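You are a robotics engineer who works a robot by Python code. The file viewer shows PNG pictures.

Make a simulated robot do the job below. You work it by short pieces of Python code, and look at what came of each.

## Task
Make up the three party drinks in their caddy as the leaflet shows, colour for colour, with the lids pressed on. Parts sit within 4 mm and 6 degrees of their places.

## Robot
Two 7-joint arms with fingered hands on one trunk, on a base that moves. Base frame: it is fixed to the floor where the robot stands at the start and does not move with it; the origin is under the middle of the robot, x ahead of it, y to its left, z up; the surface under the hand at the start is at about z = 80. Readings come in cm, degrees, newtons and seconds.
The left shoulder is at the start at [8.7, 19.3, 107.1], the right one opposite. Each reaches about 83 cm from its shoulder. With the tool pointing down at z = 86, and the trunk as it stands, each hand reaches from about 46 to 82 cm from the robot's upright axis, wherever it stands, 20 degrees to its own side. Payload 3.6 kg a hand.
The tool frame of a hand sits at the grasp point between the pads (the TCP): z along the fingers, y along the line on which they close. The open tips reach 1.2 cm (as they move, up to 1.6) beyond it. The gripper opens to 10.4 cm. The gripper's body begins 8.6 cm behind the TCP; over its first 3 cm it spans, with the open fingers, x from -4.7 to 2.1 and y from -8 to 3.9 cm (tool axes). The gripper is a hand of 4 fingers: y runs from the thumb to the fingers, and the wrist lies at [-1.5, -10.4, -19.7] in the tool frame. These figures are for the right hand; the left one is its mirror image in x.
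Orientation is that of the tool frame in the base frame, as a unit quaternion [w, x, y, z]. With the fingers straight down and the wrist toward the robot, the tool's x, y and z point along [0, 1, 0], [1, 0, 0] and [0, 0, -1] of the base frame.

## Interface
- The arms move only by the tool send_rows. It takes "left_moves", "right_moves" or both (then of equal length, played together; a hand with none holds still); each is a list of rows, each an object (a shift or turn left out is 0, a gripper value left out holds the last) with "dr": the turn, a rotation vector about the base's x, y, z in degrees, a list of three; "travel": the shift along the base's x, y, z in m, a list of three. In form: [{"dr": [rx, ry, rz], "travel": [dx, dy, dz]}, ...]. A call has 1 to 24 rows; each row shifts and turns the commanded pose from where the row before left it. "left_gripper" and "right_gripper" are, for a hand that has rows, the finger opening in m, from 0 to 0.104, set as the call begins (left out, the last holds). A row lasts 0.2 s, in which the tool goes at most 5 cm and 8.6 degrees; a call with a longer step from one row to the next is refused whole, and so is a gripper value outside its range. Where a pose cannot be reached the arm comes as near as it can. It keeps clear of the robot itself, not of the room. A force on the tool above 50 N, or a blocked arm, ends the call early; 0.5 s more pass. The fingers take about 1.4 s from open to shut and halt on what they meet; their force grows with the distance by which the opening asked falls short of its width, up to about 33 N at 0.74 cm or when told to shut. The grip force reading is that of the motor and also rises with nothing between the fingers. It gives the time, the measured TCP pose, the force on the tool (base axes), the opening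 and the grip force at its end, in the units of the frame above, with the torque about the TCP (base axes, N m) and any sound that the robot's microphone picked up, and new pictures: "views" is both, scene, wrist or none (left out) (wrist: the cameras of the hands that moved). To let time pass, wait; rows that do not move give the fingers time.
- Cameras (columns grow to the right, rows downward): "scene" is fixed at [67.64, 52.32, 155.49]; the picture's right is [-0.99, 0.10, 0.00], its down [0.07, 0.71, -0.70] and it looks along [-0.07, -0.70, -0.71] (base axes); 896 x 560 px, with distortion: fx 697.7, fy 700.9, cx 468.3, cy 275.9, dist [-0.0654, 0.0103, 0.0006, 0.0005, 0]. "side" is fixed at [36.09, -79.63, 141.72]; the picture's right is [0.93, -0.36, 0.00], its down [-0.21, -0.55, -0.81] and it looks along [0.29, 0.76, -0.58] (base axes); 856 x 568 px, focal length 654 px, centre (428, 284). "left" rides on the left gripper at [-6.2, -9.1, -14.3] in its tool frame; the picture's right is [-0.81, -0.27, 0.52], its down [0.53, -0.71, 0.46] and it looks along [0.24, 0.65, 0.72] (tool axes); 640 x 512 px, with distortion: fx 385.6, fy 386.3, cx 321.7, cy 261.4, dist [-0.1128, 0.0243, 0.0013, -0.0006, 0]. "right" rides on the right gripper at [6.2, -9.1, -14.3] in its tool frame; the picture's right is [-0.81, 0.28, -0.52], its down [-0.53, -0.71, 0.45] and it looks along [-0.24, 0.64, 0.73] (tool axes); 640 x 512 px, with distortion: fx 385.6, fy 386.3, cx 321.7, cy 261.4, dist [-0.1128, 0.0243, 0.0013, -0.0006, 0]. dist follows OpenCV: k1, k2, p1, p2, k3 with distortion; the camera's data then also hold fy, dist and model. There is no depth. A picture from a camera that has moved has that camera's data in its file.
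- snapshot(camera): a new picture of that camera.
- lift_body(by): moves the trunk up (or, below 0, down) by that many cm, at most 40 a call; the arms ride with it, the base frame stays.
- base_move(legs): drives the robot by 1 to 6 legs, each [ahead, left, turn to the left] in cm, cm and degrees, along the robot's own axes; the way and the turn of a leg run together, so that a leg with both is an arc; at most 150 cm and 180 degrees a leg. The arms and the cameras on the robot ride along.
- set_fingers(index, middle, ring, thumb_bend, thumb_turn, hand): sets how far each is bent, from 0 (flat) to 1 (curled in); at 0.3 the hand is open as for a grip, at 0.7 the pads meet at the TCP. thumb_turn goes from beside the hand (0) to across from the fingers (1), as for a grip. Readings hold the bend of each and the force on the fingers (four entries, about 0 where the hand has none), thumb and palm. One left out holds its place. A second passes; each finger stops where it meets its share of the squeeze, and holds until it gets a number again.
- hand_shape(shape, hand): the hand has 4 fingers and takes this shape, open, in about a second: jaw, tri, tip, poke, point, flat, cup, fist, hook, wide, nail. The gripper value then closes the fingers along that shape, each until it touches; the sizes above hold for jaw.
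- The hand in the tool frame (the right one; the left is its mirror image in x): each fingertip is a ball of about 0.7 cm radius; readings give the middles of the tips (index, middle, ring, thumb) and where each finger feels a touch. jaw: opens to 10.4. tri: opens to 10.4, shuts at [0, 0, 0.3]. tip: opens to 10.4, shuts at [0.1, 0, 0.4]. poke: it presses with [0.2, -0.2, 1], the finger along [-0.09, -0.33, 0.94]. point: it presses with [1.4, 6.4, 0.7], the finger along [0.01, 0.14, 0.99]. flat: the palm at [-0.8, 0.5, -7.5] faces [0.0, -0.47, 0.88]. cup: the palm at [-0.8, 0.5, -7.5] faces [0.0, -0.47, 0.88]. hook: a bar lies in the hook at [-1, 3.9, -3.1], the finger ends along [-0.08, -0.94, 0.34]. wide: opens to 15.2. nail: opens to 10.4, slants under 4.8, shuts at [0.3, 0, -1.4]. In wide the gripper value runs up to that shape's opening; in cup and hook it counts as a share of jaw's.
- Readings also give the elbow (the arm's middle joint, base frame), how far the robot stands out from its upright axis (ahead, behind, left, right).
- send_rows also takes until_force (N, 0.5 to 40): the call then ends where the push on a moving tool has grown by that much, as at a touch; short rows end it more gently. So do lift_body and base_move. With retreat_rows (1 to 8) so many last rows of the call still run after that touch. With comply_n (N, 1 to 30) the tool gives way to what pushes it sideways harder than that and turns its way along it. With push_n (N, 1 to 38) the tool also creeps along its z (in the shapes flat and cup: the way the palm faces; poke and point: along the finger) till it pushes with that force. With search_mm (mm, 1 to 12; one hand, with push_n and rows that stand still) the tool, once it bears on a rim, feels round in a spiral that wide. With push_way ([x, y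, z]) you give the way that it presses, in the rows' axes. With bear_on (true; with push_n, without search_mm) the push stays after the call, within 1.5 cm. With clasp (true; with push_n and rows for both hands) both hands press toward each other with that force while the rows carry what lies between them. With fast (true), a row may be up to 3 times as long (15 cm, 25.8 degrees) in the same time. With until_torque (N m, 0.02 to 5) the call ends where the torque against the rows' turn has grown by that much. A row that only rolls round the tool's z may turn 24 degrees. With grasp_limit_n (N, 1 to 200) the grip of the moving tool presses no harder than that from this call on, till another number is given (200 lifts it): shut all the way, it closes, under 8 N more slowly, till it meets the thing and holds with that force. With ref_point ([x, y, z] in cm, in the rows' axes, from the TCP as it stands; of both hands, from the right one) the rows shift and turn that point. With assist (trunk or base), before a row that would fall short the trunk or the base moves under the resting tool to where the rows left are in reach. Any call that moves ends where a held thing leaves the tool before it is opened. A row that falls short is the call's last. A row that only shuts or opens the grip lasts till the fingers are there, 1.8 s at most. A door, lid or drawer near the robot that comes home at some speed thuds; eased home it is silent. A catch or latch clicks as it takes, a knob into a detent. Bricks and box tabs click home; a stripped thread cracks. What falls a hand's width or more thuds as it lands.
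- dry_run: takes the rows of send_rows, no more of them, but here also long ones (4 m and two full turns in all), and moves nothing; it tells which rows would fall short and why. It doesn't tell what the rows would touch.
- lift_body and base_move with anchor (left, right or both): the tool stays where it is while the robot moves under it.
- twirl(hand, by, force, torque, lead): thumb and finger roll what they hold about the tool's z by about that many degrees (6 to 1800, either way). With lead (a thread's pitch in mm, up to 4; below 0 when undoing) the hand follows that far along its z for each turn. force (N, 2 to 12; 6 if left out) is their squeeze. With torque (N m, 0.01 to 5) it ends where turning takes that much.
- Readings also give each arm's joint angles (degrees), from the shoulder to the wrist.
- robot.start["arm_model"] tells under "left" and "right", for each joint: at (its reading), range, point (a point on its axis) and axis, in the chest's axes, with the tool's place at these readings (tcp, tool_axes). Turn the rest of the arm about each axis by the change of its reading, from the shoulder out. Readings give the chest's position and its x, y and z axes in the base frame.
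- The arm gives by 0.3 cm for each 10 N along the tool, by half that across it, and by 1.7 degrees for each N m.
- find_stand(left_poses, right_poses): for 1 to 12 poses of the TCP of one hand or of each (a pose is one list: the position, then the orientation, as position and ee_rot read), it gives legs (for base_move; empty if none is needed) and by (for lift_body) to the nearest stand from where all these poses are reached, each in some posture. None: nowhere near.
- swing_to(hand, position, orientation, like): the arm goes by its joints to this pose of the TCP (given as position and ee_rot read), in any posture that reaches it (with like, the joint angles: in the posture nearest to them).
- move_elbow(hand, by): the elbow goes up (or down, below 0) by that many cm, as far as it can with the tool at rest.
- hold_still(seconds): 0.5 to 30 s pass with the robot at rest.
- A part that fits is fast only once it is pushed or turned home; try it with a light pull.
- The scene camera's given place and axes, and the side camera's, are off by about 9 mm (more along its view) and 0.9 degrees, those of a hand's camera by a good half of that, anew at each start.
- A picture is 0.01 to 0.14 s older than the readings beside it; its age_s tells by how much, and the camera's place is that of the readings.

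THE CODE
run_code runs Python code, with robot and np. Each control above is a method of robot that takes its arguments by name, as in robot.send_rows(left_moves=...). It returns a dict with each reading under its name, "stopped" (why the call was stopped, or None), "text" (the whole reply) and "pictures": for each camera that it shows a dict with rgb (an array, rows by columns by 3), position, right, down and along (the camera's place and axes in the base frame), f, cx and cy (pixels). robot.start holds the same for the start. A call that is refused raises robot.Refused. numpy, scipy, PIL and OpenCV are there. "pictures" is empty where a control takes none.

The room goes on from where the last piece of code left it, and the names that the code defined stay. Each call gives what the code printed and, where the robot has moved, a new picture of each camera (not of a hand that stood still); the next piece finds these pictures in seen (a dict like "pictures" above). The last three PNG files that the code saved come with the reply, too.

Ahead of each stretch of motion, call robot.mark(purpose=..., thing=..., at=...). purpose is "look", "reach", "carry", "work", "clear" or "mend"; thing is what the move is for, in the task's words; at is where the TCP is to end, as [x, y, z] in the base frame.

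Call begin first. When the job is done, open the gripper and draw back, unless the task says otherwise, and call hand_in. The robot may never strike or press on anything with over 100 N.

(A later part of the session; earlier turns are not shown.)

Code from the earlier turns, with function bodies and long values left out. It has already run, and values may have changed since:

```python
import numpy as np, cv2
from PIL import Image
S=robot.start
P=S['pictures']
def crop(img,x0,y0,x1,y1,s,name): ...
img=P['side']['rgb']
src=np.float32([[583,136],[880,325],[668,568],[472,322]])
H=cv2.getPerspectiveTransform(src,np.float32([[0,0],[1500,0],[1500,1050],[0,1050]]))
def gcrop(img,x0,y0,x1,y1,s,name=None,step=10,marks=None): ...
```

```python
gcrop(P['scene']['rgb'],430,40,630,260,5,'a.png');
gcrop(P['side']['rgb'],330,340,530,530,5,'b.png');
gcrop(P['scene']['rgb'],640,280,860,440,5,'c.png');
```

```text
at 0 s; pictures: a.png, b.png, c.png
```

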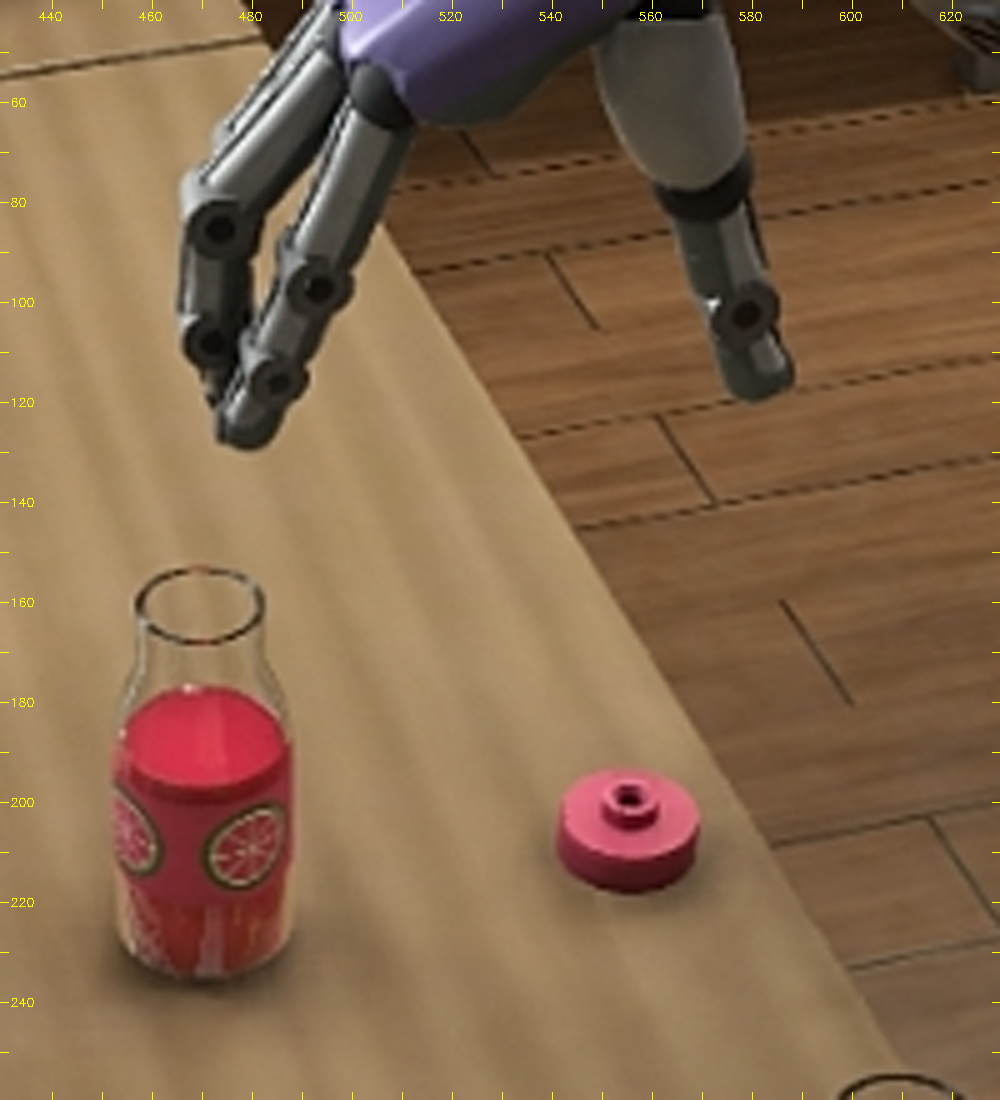

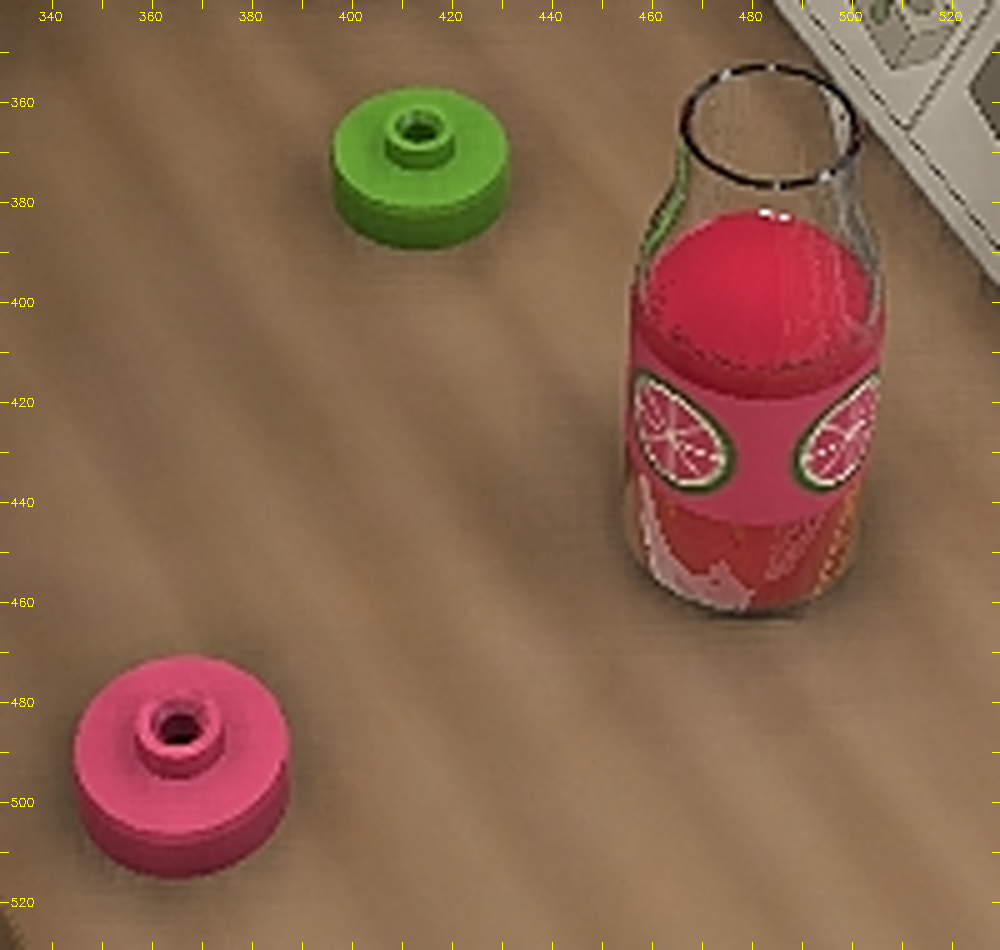

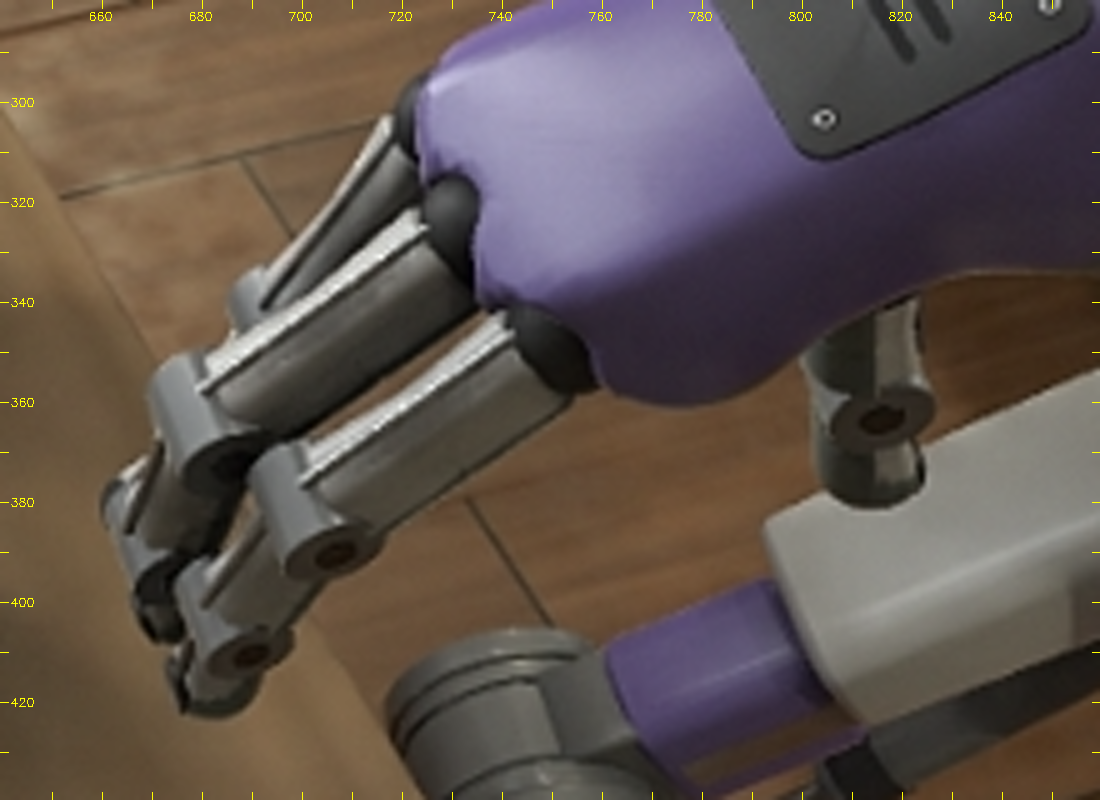

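```python
from scipy.spatial.transform import Rotation as Rot
from scipy.optimize import least_squares
np.set_printoptions(precision=2,suppress=True,linewidth=160)
def q2R(q): return Rot.from_quat([q[1],q[2],q[3],q[0]]).as_matrix()
def R2q(R):
    q=Rot.from_matrix(R).as_quat(); return np.array([q[3],q[0],q[1],q[2]])
def ortho(M):
    u,_,vt=np.linalg.svd(M); return u@vt
def mkview(name,pic):
    R=ortho(np.array([pic['right'],pic['down'],pic['along']],float).T)
    return dict(cam=name,R=R,p=np.array(pic['position'],float),f=pic['f'],fy=pic.get('fy',pic['f']),cx=pic['cx'],cy=pic['cy'],dist=np.array(pic.get('dist',np.zeros(5)),float),rgb=pic['rgb'])
CAL={k:np.zeros(6) for k in ['scene','side','left','right']}
def vpose(v,cal=None):
    c=(cal or CAL)[v['cam']]
    return v['R']@Rot.from_rotvec(np.radians(c[3:])).as_matrix(), v['p']+v['R']@c[:3]
def proj(v,X,cal=None):
    R,p=vpose(v,cal)
    Y=(np.atleast_2d(X)-p)@R
    x=Y[:,0]/Y[:,2]; y=Y[:,1]/Y[:,2]
    k1,k2,p1,p2,k3=v['dist']; r2=x*x+y*y; d=1+k1*r2+k2*r2*r2+k3*r2**3
    xd=x*d+2*p1*x*y+p2*(r2+2*x*x); yd=y*d+p1*(r2+2*y*y)+2*p2*x*y
    o=np.stack([v['f']*xd+v['cx'],v['fy']*yd+v['cy']],1)
    return o[0] if np.ndim(X)==1 else o
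def ray(v,uv):
    K=np.array([[v['f'],0,v['cx']],[0,v['fy'],v['cy']],[0,0,1]])
    n=cv2.undistortPointsIter(np.array([[uv]],float),K,v['dist'],None,None,(3,50,1e-9))[0,0]
    R,p=vpose(v); d=R@np.array([n[0],n[1],1]); return p,d/np.linalg.norm(d)
def onz(v,uv,z):
    p,d=ray(v,uv); return p+d*(z-p[2])/d[2]
def tri(obs):
    A=np.zeros((3,3));b=np.zeros(3)
    for v,uv in obs:
        p,d=ray(v,uv); M=np.eye(3)-np.outer(d,d); A+=M;b+=M@p
    return np.linalg.solve(A,b)
V={k+'0':mkview(k,P[k]) for k in P}
OBS=[]
def add(view,x0,y0,s,d,sig=0.5):
    for n,(X,Y) in d.items(): OBS.append((view,n,np.array([x0+X/s-0.5,y0+Y/s-0.5]),sig))
add('scene0',220,300,5,dict(sPt=(83,210),sOt=(353,150),sBt=(618,94),sPb=(248,628),sOb=(481,575),sBb=(708,522),lidY=(177,317),rk10=(118,575),rk00=(814,411),rk01=(852,577),rk11=(130,749),pl0=(923,897),pl1=(189,1085),bP=(275,860),bO=(520,800),bT=(759,744)))
add('scene0',425,240,5,dict(c10=(70,397),c00=(429,331),c01=(740,1168),c11=(306,1269),hG=(292,497),hY=(374,750),hP=(466,1036),lidG=(388,163),rimY=(931,126),rimG=(978,484)))
add('side0',260,110,4,dict(c01=(271,481),c11=(487,424),c10=(788,747),c00=(538,826),hP=(426,506),hY=(511,605),hG=(605,716),sBt=(919,135),sOt=(1040,104),sPt=(1154,78),sBb=(897,492),sOb=(1008,458),rk01=(802,485),rk00=(868,541),pl0=(719,494),bT=(816,435),bO=(927,401),rimY=(141,647),rimG=(126,463),lf0=(845,851)))
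add('left0',340,0,4,dict(sPt=(86,30),sOt=(176,50),sBt=(281,80),sPb=(261,383),sOb=(346,429),sBb=(443,484),lidY=(490,228),rk11=(175,402),rk10=(267,319),rk00=(559,467),rk01=(447,563),pl0=(339,763),pl1=(98,572),bP=(153,491),bO=(232,544),bT=(317,603),c11=(321,964),c01=(531,1195),c10=(1002,413),hP=(557,965),hY=(791,778),hG=(1022,591)))
add('right0',0,10,4,dict(sBt=(689,263),sOt=(767,161),sPt=(833,79),sBb=(573,660),sOb=(640,551),sPb=(701,456),bT=(383,581),bO=(463,476),bP=(537,384),rk01=(452,688),rk00=(609,761),rk10=(793,444),pl0=(235,669),lidY=(987,637)))
add('right0',0,240,3,dict(c10=(580,163),c00=(477,405),hY=(172,129),hG=(402,226),lidG=(668,523),lf0=(621,197)))
add('scene0',430,40,5,dict(rimP=(200,605),lidP=(629,797)))
add('side0',330,340,5,dict(lidG=(419,128),rimP=(770,126),lidP=(179,726)))
def tip_world(r,hand,i): return np.array(r[hand+'_position'])+q2R(r[hand+'_ee_rot'])@np.array(r[hand+'_fingertips'][i])
KNOWN={}  # name -> (xyz, sigma)
KNOWN['Rth0']=(tip_world(S,'right',3),0.1);KNOWN['Rix0']=(tip_world(S,'right',0),0.1);KNOWN['Lth0']=(tip_world(S,'left',3),0.1);KNOWN['Lrg0']=(tip_world(S,'left',2),0.1)
add('scene0',430,40,5,dict(Rth0=(755,366),Rix0=(247,418)),1.5)
add('scene0',640,280,5,dict(Lth0=(868,462),Lrg0=(212,678)),2)
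add('side0',260,110,4,dict(Lth0=(274,196)),1.5)
add('right0',0,240,3,dict(Rth0=(848,660)),5)
LEVEL=[['c00','c01','c10','c11','hP','hY','hG'],['rk00','rk01','rk10','rk11','sPb','sOb','sBb'],['lidY','lidG','lidP'],['rimY','rimG','rimP'],['bP','bO','bT'],['sPt','sOt','sBt'],['pl0','pl1']]
PT={}
def BA(verbose=True):
    global CAL
    names=sorted({o[1] for o in OBS})
    for n in names:
        if n not in PT:
            PT[n]=KNOWN[n][0].copy() if n in KNOWN else tri([(V[o[0]],o[2]) for o in OBS if o[1]==n])
    cams=['scene','side','left','right']
    x0=np.concatenate([CAL[c] for c in cams]+[PT[n] for n in names])
    idx={n:i for i,n in enumerate(names)}
    byv={}
    for o in OBS: byv.setdefault(o[0],[]).append(o)
    def res(x,split=False):
        cal={c:x[6*i:6*i+6] for i,c in enumerate(cams)}; X=x[24:].reshape(-1,3)
        r=[];info=[]
        for vn,os_ in byv.items():
            e=proj(V[vn],X[[idx[o[1]] for o in os_]],cal)-np.array([o[2] for o in os_])
            info+= [(vn,o[1],ee) for o,ee in zip(os_,e)]
            r.append((e/np.array([o[3] for o in os_])[:,None]).ravel())
        for c in cams:
            k=1 if c in('scene','side') else 0.55
            r.append(cal[c]/(k*np.array([.5,.5,.8,.55,.55,.55])))
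        for n,(p,s) in KNOWN.items():
            if n in idx: r.append((X[idx[n]]-p)/s)
        for g in LEVEL:
            z=X[[idx[n] for n in g if n in idx],2]; r.append((z-z.mean())/0.04)
        return info if split else np.concatenate(r)
    s=least_squares(res,x0,loss='soft_l1',f_scale=2)
    for i,c in enumerate(cams): CAL[c]=s.x[6*i:6*i+6]
    for n in names: PT[n]=s.x[24:].reshape(-1,3)[idx[n]]
    cov=np.linalg.inv(s.jac.T@s.jac); sd=np.sqrt(np.diag(cov))
    if verbose:
        for i,c in enumerate(cams): print(c,CAL[c],sd[6*i:6*i+6])
        for n in names: print(n,PT[n],sd[24+3*idx[n]:27+3*idx[n]])
    inf=res(s.x,True)
    print('rms',np.sqrt(np.mean([e@e for _,_,e in inf])),'big:',[(a,b,e.round(1).tolist()) for a,b,e in inf if np.linalg.norm(e)>1.2])
BA()
```

```text
scene [-0.4  -0.04  0.67 -0.09 -0.6   0.49] [0.25 0.18 0.33 0.13 0.17 0.15]
side [ 0.42  0.06  1.43 -0.27 -0.46 -0.6 ] [0.28 0.31 0.45 0.15 0.16 0.15]
left [-0.43  0.23  1.73  0.03  0.05  0.19] [0.21 0.15 0.16 0.15 0.16 0.15]
right [-0.05  0.07 -0.84  0.02 -0.22  0.08] [0.14 0.17 0.17 0.16 0.17 0.16]
Lrg0 [ 49.32  23.69 109.34] [0.09 0.09 0.1 ]
Lth0 [ 37.48  20.93 109.02] [0.1 0.1 0.1]
Rix0 [ 60.64 -15.34 110.71] [0.09 0.1  0.1 ]
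Rth0 [ 48.8  -16.03 110.76] [0.09 0.09 0.1 ]
bO [81.26 10.06 84.88] [0.2  0.18 0.24]
bP [86.69 11.03 84.87] [0.23 0.18 0.24]
bT [75.86  9.13 84.88] [0.18 0.17 0.24]
c00 [ 56.96 -11.28  84.26] [0.13 0.18 0.23]
c01 [53.53 14.37 84.25] [0.13 0.16 0.23]
c10 [66.83 -9.97 84.25] [0.15 0.19 0.23]
c11 [63.42 15.73 84.26] [0.15 0.16 0.23]
hG [61.21 -5.91 84.24] [0.13 0.17 0.23]
hP [59.08 10.32 84.23] [0.13 0.16 0.23]
hY [60.14  2.21 84.23] [0.13 0.16 0.23]
lf0 [ 68.23 -12.22  80.81] [0.16 0.2  0.27]
lidG [ 56.89 -19.51  82.41] [0.13 0.21 0.25]
lidP [ 45.98 -35.3   82.4 ] [0.16 0.26 0.25]
lidY [91.38 -6.58 82.41] [0.25 0.22 0.25]
pl0 [72.44 11.5  81.4 ] [0.17 0.17 0.25]
pl1 [89.09 14.5  81.39] [0.24 0.19 0.26]
rimG [46.42  2.69 93.1 ] [0.12 0.16 0.21]
rimP [ 60.25 -32.81  93.09] [0.16 0.25 0.21]
rimY [44.72 -8.81 93.11] [0.12 0.18 0.21]
rk00 [74.4   0.3  85.25] [0.17 0.17 0.23]
rk01 [73.58  5.14 85.25] [0.17 0.17 0.23]
rk10 [91.09  3.24 85.24] [0.24 0.2  0.24]
rk11 [90.19  8.12 85.25] [0.24 0.19 0.24]
sBb [76.97  3.25 85.23] [0.18 0.17 0.24]
sBt [ 76.93   3.21 100.74] [0.16 0.16 0.19]
sOb [82.37  4.2  85.24] [0.2  0.18 0.24]
sOt [ 82.33   4.17 100.75] [0.19 0.17 0.19]
sPb [87.79  5.15 85.25] [0.23 0.19 0.24]
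sPt [ 87.73   5.15 100.71] [0.21 0.18 0.19]
rms 15.71846245942042 big: [('scene0', 'Rth0', [0.2, 1.7]), ('scene0', 'Rix0', [0.5, 1.5]), ('scene0', 'Lth0', [-3.7, 1.7]), ('side0', 'Lth0', [-135.1, -78.4]), ('right0', 'Rth0', [2.6, -1.8])]
at 0 s; pictures: none, as the robot has not moved
```

```python
OBS=[o for o in OBS if not (o[0]=='side0' and o[1]=='Lth0')]
add('side0',260,110,4,dict(Rth0=(274,196)),1.5)
BA()
```

```text
scene [-0.34 -0.02  0.95 -0.12 -0.65  0.53] [0.24 0.18 0.31 0.13 0.17 0.14]
side [ 0.33  0.42  1.48 -0.28 -0.34 -0.68] [0.26 0.25 0.43 0.15 0.15 0.15]
left [-0.15  0.27  1.89  0.05  0.09  0.2 ] [0.17 0.15 0.15 0.15 0.15 0.15]
right [-0.06  0.25 -0.61 -0.04 -0.16  0.06] [0.14 0.16 0.14 0.16 0.16 0.16]
Lrg0 [ 49.35  23.68 109.34] [0.09 0.09 0.1 ]
Lth0 [ 37.45  20.96 109.11] [0.09 0.09 0.1 ]
Rix0 [ 60.64 -15.33 110.69] [0.09 0.1  0.09]
Rth0 [ 48.83 -16.02 110.75] [0.09 0.09 0.09]
bO [81.3   9.85 84.55] [0.19 0.16 0.2 ]
bP [86.75 10.81 84.54] [0.22 0.17 0.2 ]
bT [75.89  8.92 84.55] [0.17 0.15 0.2 ]
c00 [ 56.98 -11.49  83.93] [0.12 0.16 0.19]
c01 [53.55 14.17 83.92] [0.12 0.13 0.19]
c10 [ 66.85 -10.19  83.93] [0.14 0.16 0.19]
c11 [63.45 15.53 83.93] [0.14 0.14 0.19]
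hG [61.24 -6.12 83.91] [0.13 0.15 0.19]
hP [59.1  10.11 83.9 ] [0.13 0.13 0.19]
hY [60.16  2.   83.91] [0.12 0.13 0.19]
lf0 [ 68.25 -12.44  80.51] [0.16 0.18 0.23]
lidG [ 56.91 -19.73  82.09] [0.13 0.18 0.21]
lidP [ 45.98 -35.5   82.08] [0.15 0.23 0.21]
lidY [91.44 -6.81 82.09] [0.24 0.19 0.21]
pl0 [72.48 11.29 81.07] [0.17 0.15 0.22]
pl1 [89.15 14.28 81.06] [0.24 0.18 0.22]
rimG [46.42  2.47 92.77] [0.11 0.14 0.16]
rimP [ 60.25 -33.01  92.77] [0.15 0.22 0.16]
rimY [44.72 -9.03 92.78] [0.12 0.15 0.16]
rk00 [74.43  0.08 84.93] [0.16 0.15 0.2 ]
rk01 [73.61  4.93 84.92] [0.16 0.15 0.2 ]
rk10 [91.14  3.02 84.92] [0.23 0.18 0.2 ]
rk11 [90.25  7.9  84.93] [0.23 0.18 0.2 ]
sBb [77.    3.04 84.91] [0.17 0.15 0.2 ]
sBt [ 76.94   3.   100.45] [0.16 0.15 0.15]
sOb [82.42  3.99 84.92] [0.19 0.16 0.2 ]
sOt [ 82.35   3.96 100.46] [0.18 0.15 0.15]
sPb [87.84  4.93 84.93] [0.22 0.17 0.2 ]
sPt [ 87.75   4.93 100.42] [0.2  0.16 0.15]
rms 0.6194201177456631 big: [('scene0', 'Lth0', [-1.0, 0.9]), ('right0', 'Rth0', [1.8, -4.5])]
at 0 s; pictures: none, as the robot has not moved
```

```python
gcrop(P['scene']['rgb'],100,0,450,560,2.5,'a.png');
gcrop(P['left']['rgb'],200,0,520,240,4,'b.png');
gcrop(P['right']['rgb'],160,0,480,260,4,'c.png');
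sc,sd_,lf,rt=V['scene0'],V['side0'],V['left0'],V['right0']
for uv in [(735,476),(600,243),(505,82),(480,48),(400,556),(209,556),(203,300),(201,92)]:
    print('table edge',uv,onz(sc,uv,80.3))
print('corner',onz(lf,(316,167),80.3),onz(rt,(81,62),80.3),onz(rt,(285,169),80.3), onz(lf,(623,503),80.3))
print('leaf top L',tri([(sc,(284,192)),(sd_,(583,136)),(rt,(342,93))]))
print('leaf base',onz(lf,(501.5,59.5),80.5),onz(sc,(291,344),80.5),onz(sd_,(809,505),80.5),onz(sd_,(668,568),80.5),onz(rt,(445,421),80.5))
```

```text
table edge (735, 476) [33.87 14.85 80.3 ]
table edge (600, 243) [ 40.54 -26.15  80.3 ]
table edge (505, 82) [ 48.69 -76.13  80.3 ]
table edge (480, 48) [ 52.19 -91.34  80.3 ]
table edge (400, 556) [73.33 20.02 80.3 ]
table edge (209, 556) [94.26 18.07 80.3 ]
table edge (203, 300) [101.1  -20.83  80.3 ]
table edge (201, 92) [111.75 -80.75  80.3 ]
corner [92.53 23.72 80.3 ] [92.58 23.53 80.3 ] [ 98.84 -12.12  80.3 ] [32.62 12.79 80.3 ]
leaf top L [ 83.14 -11.43 106.37]
leaf base [ 86.97 -10.92  80.5 ] [ 87.32 -10.89  80.5 ] [ 90.11 -53.07  80.5 ] [ 71.41 -53.88  80.5 ] [ 71.01 -53.81  80.5 ]
at 0 s; pictures: a.png, b.png, c.png
```

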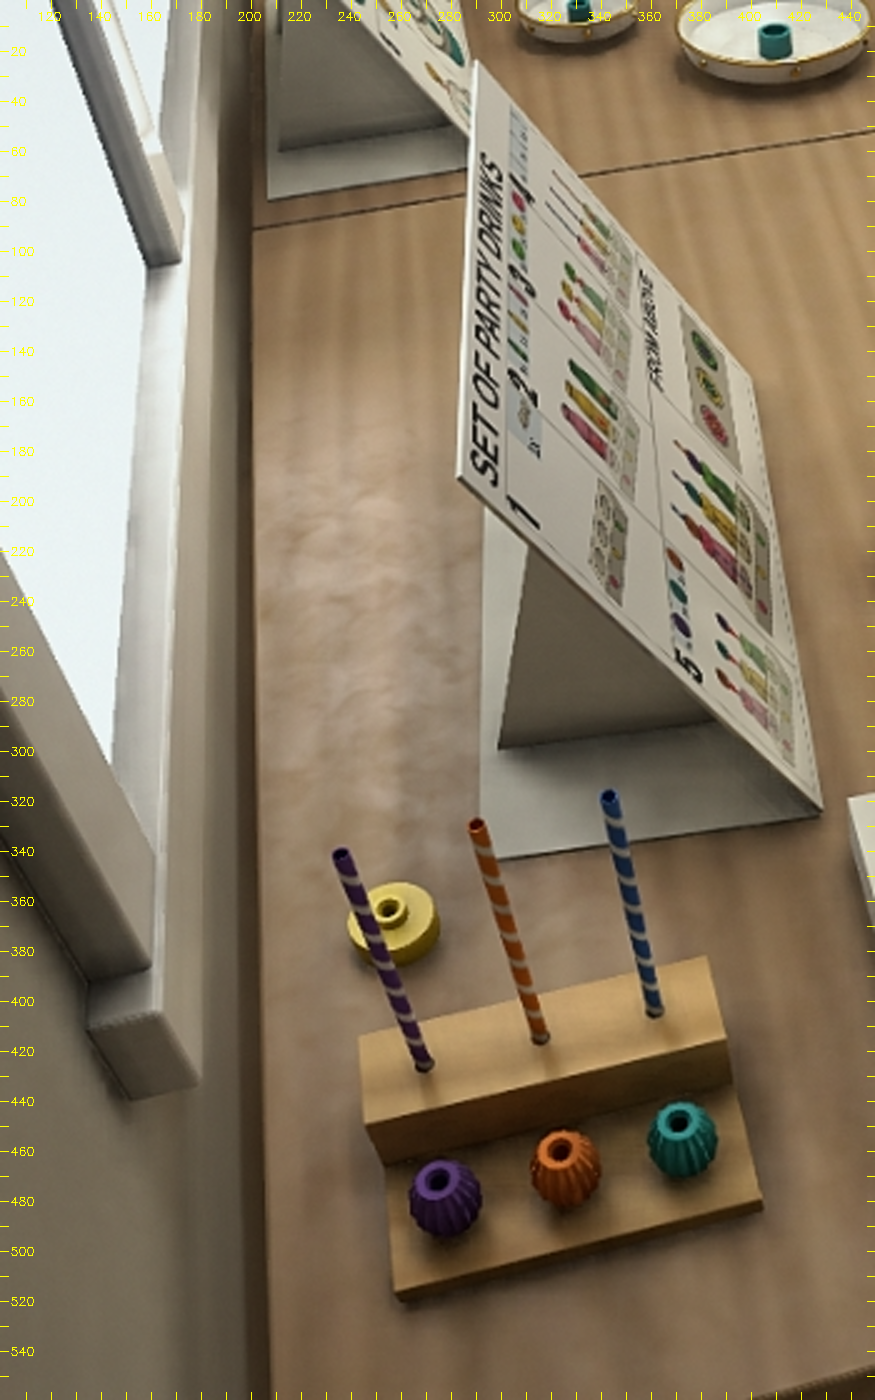

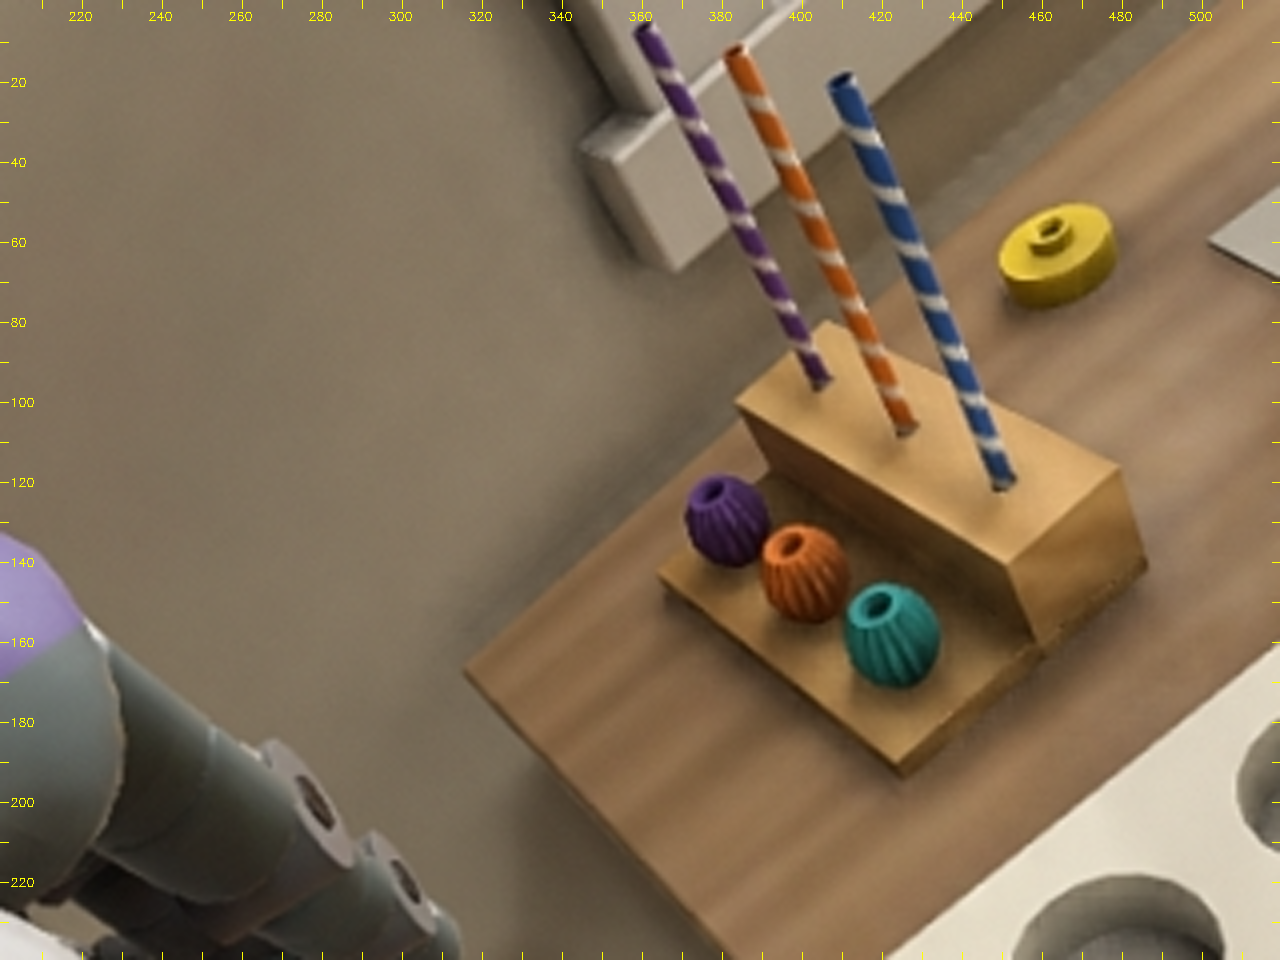

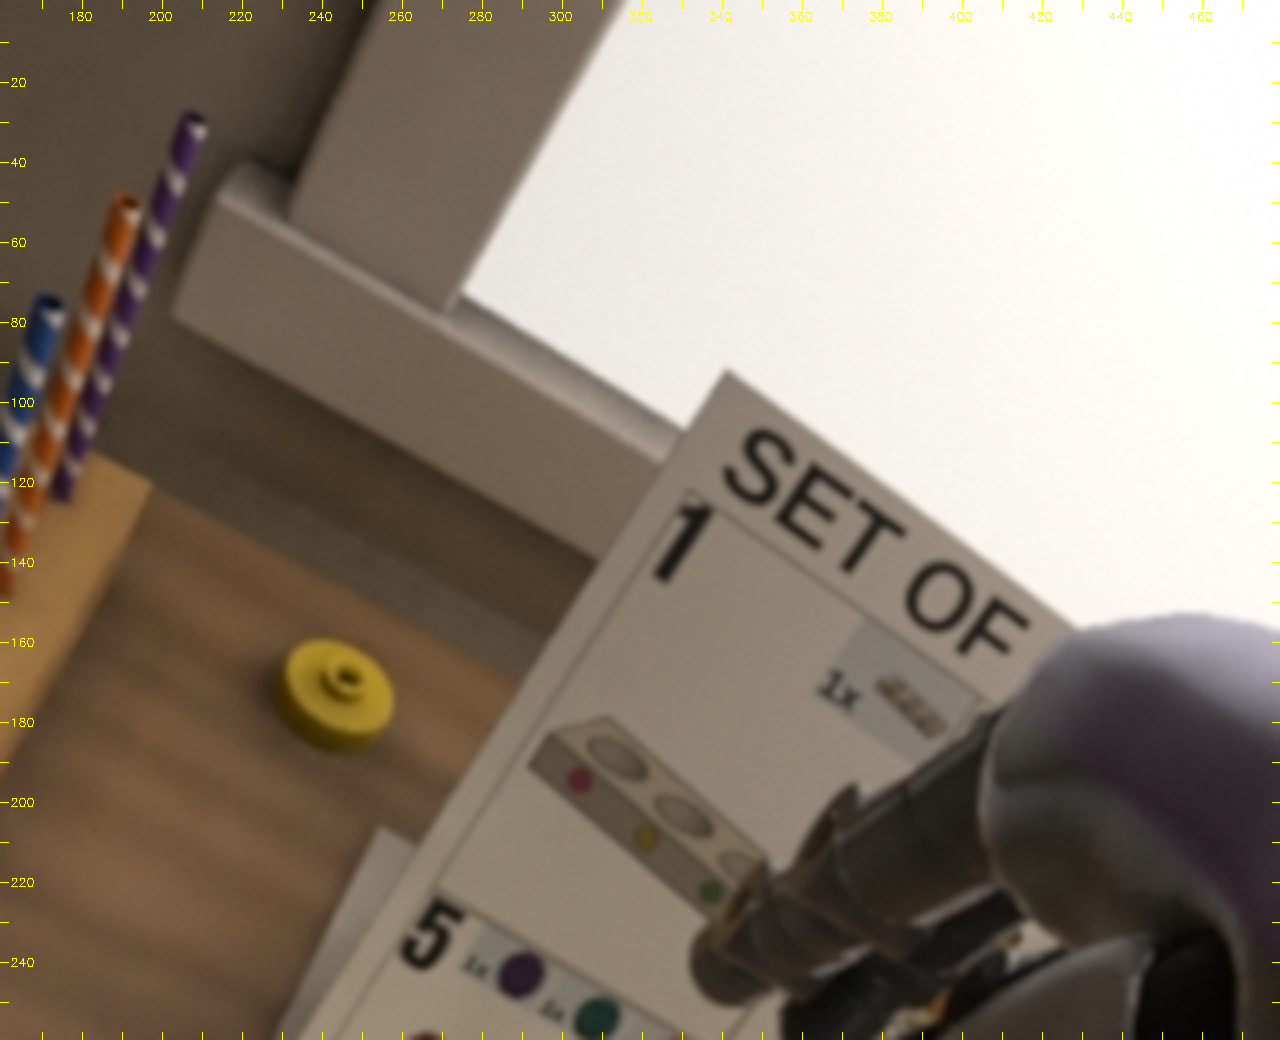

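```python
add('left0',200,0,4,dict(si_t=(614,160),si_b=(674,271)),1)
add('right0',160,0,4,dict(si_t=(218,193),si_b=(172,315)),1)
add('scene0',100,0,2.5,dict(si_t=(160,1008),si_b=(198,1083)),1)
add('left0',0,0,1,dict(Lth0=(378,503)),6)
BA(False)
print(PT['si_t'],PT['si_b'],CAL)
AM=S['arm_model']
def fk(hand,q,chest_p,chest_R):
    m=AM[hand]; R=np.eye(3); t=np.zeros(3); pts=[]; axs=[]
    for i in range(7):
        p=np.array(m['point'][i]); a=np.array(m['axis'][i]); a=a/np.linalg.norm(a)
        pts.append(R@p+t); axs.append(R@a)
        Ri=Rot.from_rotvec(a*np.radians(q[i]-m['at'][i])).as_matrix()
        t=R@(p-Ri@p)+t; R=R@Ri
    tcp=R@np.array(m['tcp'])+t; Rt=R@ortho(np.array(m['tool_axes']).T)
    return chest_p+chest_R@tcp, chest_R@Rt, chest_p+np.array(pts)@chest_R.T, np.array(axs)@chest_R.T
def chest(r): return np.array(r['chest position']),ortho(np.array(r['chest axes']).T)
cp,cR=chest(S)
for h in('left','right'):
    p,R,pts,axs=fk(h,S[h+'_joint angles'],cp,cR); print(h,p,pts)
ims=[]
for vn in('scene0','side0'):
    v=V[vn]; im=v['rgb'].copy()
    for h in('left','right'):
        p,R,pts,axs=fk(h,S[h+'_joint angles'],cp,cR)
        for X,col in [(p,(255,0,0))]+[(x,(0,255,0)) for x in pts[3:]]+[(vpose(V[h+'0'])[1],(0,255,255))]:
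            u=proj(v,X); print(vn,h,X,u)
            if abs(u).max()<2000: cv2.circle(im,tuple(int(a) for a in u),3,col,-1)
    Image.fromarray(cv2.resize(im,None,fx=1.7,fy=1.7,interpolation=cv2.INTER_CUBIC)).save(vn+'.png')
```

```text
rms 1.3610353893911171 big: [('side0', 'Rth0', [-1.2, 1.0]), ('left0', 'Lth0', [-2.7, -12.4]), ('right0', 'Rth0', [2.2, -3.6])]
[97.25  6.39 93.06] [97.44  6.44 87.3 ] {'scene': array([-0.38, -0.03,  1.  , -0.11, -0.65,  0.58]), 'side': array([ 0.29,  0.38,  1.63, -0.24, -0.3 , -0.65]), 'left': array([-0.22,  0.18,  1.96,  0.07,  0.12,  0.26]), 'right': array([-0.07,  0.2 , -0.59, -0.03, -0.13,  0.11])}
left [ 43.36  21.03 109.3 ] [[  8.63  12.48 107.  ]
 [  8.63  19.28 107.  ]
 [ 13.92  26.99 107.28]
 [ 27.79  43.87 110.17]
 [ 30.93  37.93 117.12]
 [ 32.88  22.49 129.02]
 [ 36.19  22.5  124.63]]
right [ 54.79 -15.94 110.94] [[  8.63 -12.44 107.  ]
 [  8.63 -19.24 107.  ]
 [ 15.95 -25.03 107.8 ]
 [ 34.22 -36.74 111.58]
 [ 39.14 -31.54 118.09]
 [ 44.33 -17.45 130.64]
 [ 47.64 -17.45 126.26]]
scene0 left [ 43.36  21.03 109.3 ] [744.64 379.24]
scene0 left [ 27.79  43.87 110.17] [1124.13  648.75]
scene0 left [ 30.93  37.93 117.12] [1085.31  512.07]
scene0 left [ 32.88  22.49 129.02] [1002.19  186.7 ]
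scene0 left [ 36.19  22.5  124.63] [921.69 244.01]
scene0 left [ 35.33  15.33 122.39] [866.31 199.28]
scene0 right [ 54.79 -15.94 110.94] [530.03 115.61]
scene0 right [ 34.22 -36.74 111.58] [653.52  19.43]
scene0 right [ 39.14 -31.54 118.09] [635.96  -9.65]
scene0 right [ 44.33 -17.45 130.64] [642.27 -72.55]
scene0 right [ 47.64 -17.45 126.26] [604.01 -26.68]
scene0 right [ 45.25  -9.65 125.56] [647.73  12.44]
side0 left [ 43.36  21.03 109.3 ] [232.83  70.82]
side0 left [ 27.79  43.87 110.17] [119.07  33.4 ]
side0 left [ 30.93  37.93 117.12] [128.28  -5.08]
side0 left [ 32.88  22.49 129.02] [119.78 -80.58]
side0 left [ 36.19  22.5  124.63] [155.9  -43.59]
side0 left [ 35.33  15.33 122.39] [154.68 -13.39]
side0 right [ 54.79 -15.94 110.94] [380.96 149.58]
side0 right [ 34.22 -36.74 111.58] [195.31 293.21]
side0 right [ 39.14 -31.54 118.09] [239.89 172.59]
side0 right [ 44.33 -17.45 130.64] [257.09 -45.92]
side0 right [ 47.64 -17.45 126.26] [302.31   6.78]
side0 right [ 45.25  -9.65 125.56] [262.53  -2.25]
at 0 s; pictures: scene0.png, side0.png
```

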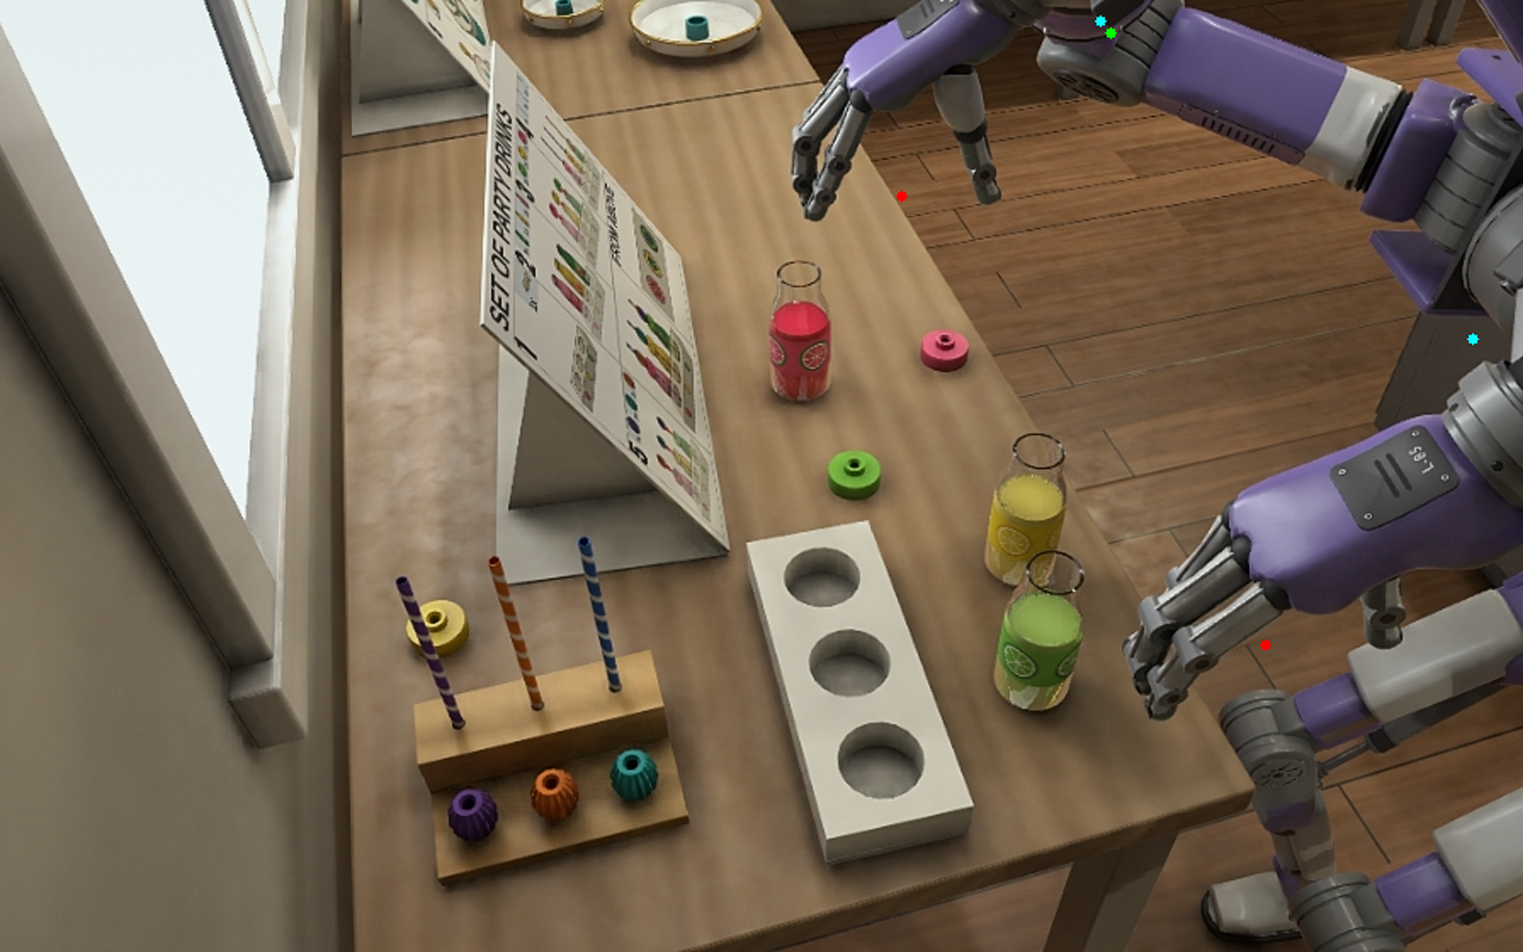

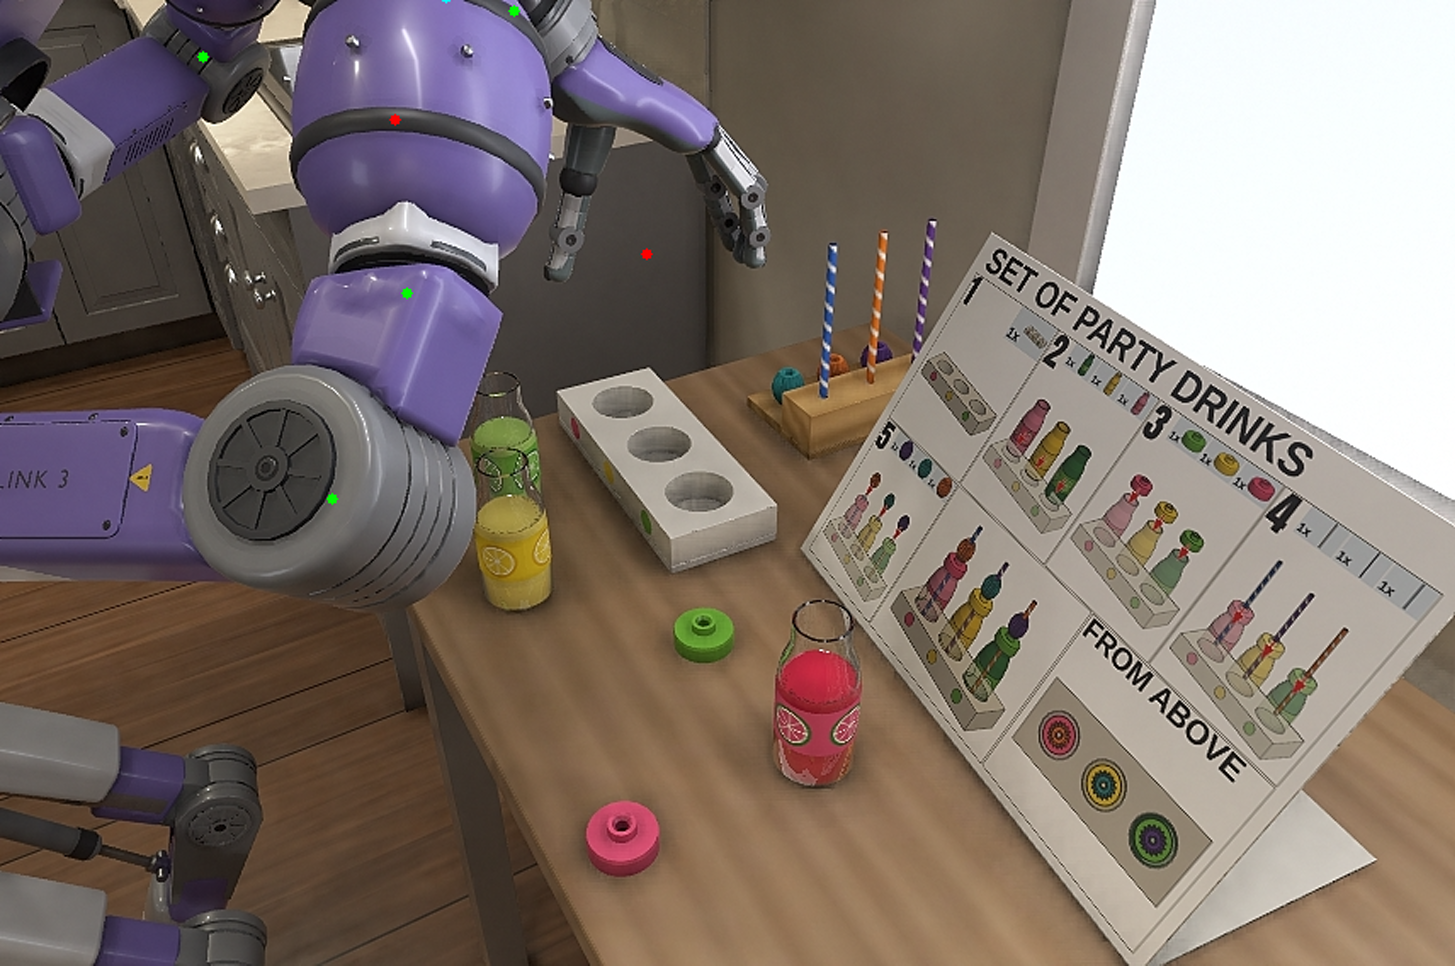

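```python
OBS=[o for o in OBS if not (o[0]=='left0' and o[1]=='Lth0')]
BA(False)
print('R knee',tri([(sc,(750,435)),(sd_,(132,562))]),'L knee',tri([(sc,(786,540)),(sd_,(131,462))]))
print('R foot tip',onz(sc,(708,535),3))
print('table leg foot',onz(sd_,(243,415),0), 'top',onz(sc,(665,500),76))
for n in PT: print(n,PT[n],end='; ')
print()
def circ(v,pts,z):
    X=np.array([onz(v,p,z)[:2] for p in pts]); A=np.c_[2*X,np.ones(len(X))]; s=np.linalg.lstsq(A,(X**2).sum(1),rcond=None)[0]
    return s[:2],np.sqrt(s[2]+s[:2]@s[:2])
def px(x0,y0,s,L): return [(x0+X/s-.5,y0+Y/s-.5) for X,Y in L]
print('holeP',circ(sc,px(425,240,5,[(339,1033),(594,1040),(465,922),(470,1150)]),PT['hP'][2]))
print('holeP floor far edge', [onz(sc,px(425,240,5,[(465,992)])[0],z) for z in(80.5,81,81.5)])
print('rimG',circ(sc,px(425,240,5,[(893,480),(1064,490),(972,418),(985,550)]),PT['rimG'][2]))
print('lidP top',circ(sd_,px(330,340,5,[(74,748),(291,742),(183,655),(182,835)]),PT['lidP'][2]-0.5))
print('lidP bottom',[onz(sd_,px(330,340,5,[(180,879)])[0],z) for z in(80,80.3,80.5)])
r=robot.dry_run(right_moves=[{'travel':[-0.10,0.07,-0.10]},{'travel':[0,0,-0.13]}]); print(r)
```

```text
rms 0.6327982365423651 big: [('scene0', 'Lth0', [-1.0, 1.0]), ('right0', 'Rth0', [1.9, -4.7])]
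R knee [13.16 -9.71 45.73] L knee [13.92  9.97 46.2 ]
R foot tip [ 9.76 -9.91  3.  ]
table leg foot [32.6  60.34  0.  ] top [41.49 14.79 76.  ]
Lrg0 [ 49.35  23.68 109.34]; Lth0 [ 37.45  20.96 109.11]; Rix0 [ 60.64 -15.33 110.69]; Rth0 [ 48.83 -16.02 110.75]; bO [81.29  9.85 84.56]; bP [86.73 10.82 84.55]; bT [75.89  8.92 84.56]; c00 [ 56.97 -11.49  83.94]; c01 [53.54 14.18 83.93]; c10 [ 66.85 -10.19  83.94]; c11 [63.44 15.53 83.94]; hG [61.23 -6.12 83.92]; hP [59.1  10.12 83.91]; hY [60.16  2.   83.92]; lf0 [ 68.25 -12.44  80.52]; lidG [ 56.91 -19.73  82.1 ]; lidP [ 45.98 -35.5   82.09]; lidY [91.42 -6.81 82.1 ]; pl0 [72.47 11.3  81.08]; pl1 [89.14 14.29 81.07]; rimG [46.42  2.47 92.78]; rimP [ 60.25 -33.01  92.78]; rimY [44.72 -9.03 92.79]; rk00 [74.42  0.09 84.94]; rk01 [73.61  4.93 84.93]; rk10 [91.13  3.02 84.93]; rk11 [90.24  7.91 84.94]; sBb [77.    3.04 84.92]; sBt [ 76.93   3.01 100.45]; sOb [82.41  3.99 84.93]; sOt [ 82.34   3.96 100.47]; sPb [87.83  4.94 84.94]; sPt [ 87.74   4.94 100.42]; si_b [97.43  6.47 87.23]; si_t [97.24  6.42 93.  ]; 
holeP (array([59.09, 10.08]), np.float64(2.9562875082198437))
holeP floor far edge [array([58.54,  6.95, 80.5 ]), array([58.6 ,  7.25, 81.  ]), array([58.66,  7.55, 81.5 ])]
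rimG (array([46.41,  2.44]), np.float64(1.9534207923982227))
lidP top (array([ 46.01, -35.57]), np.float64(2.3094321197907677))
lidP bottom [array([ 45.26, -37.69,  80.  ]), array([ 45.22, -37.9 ,  80.3 ]), array([ 45.19, -38.03,  80.5 ])]
{'stopped': None, 'text': 'every row is in reach\nright fingertips at the last pose, as now bent (base frame): [[50.6, -8.4, 87.7], [50.7, -10.1, 87.6], [50.7, -11.8, 88.0], [38.9, -9.0, 87.8]]', 'every row is in reach': '', 'right fingertips at the last pose, as now bent (base frame)': [[50.6, -8.4, 87.7], [50.7, -10.1, 87.6], [50.7, -11.8, 88.0], [38.9, -9.0, 87.8]], 'pictures': {}}
at 0 s; pictures: scene, side
```

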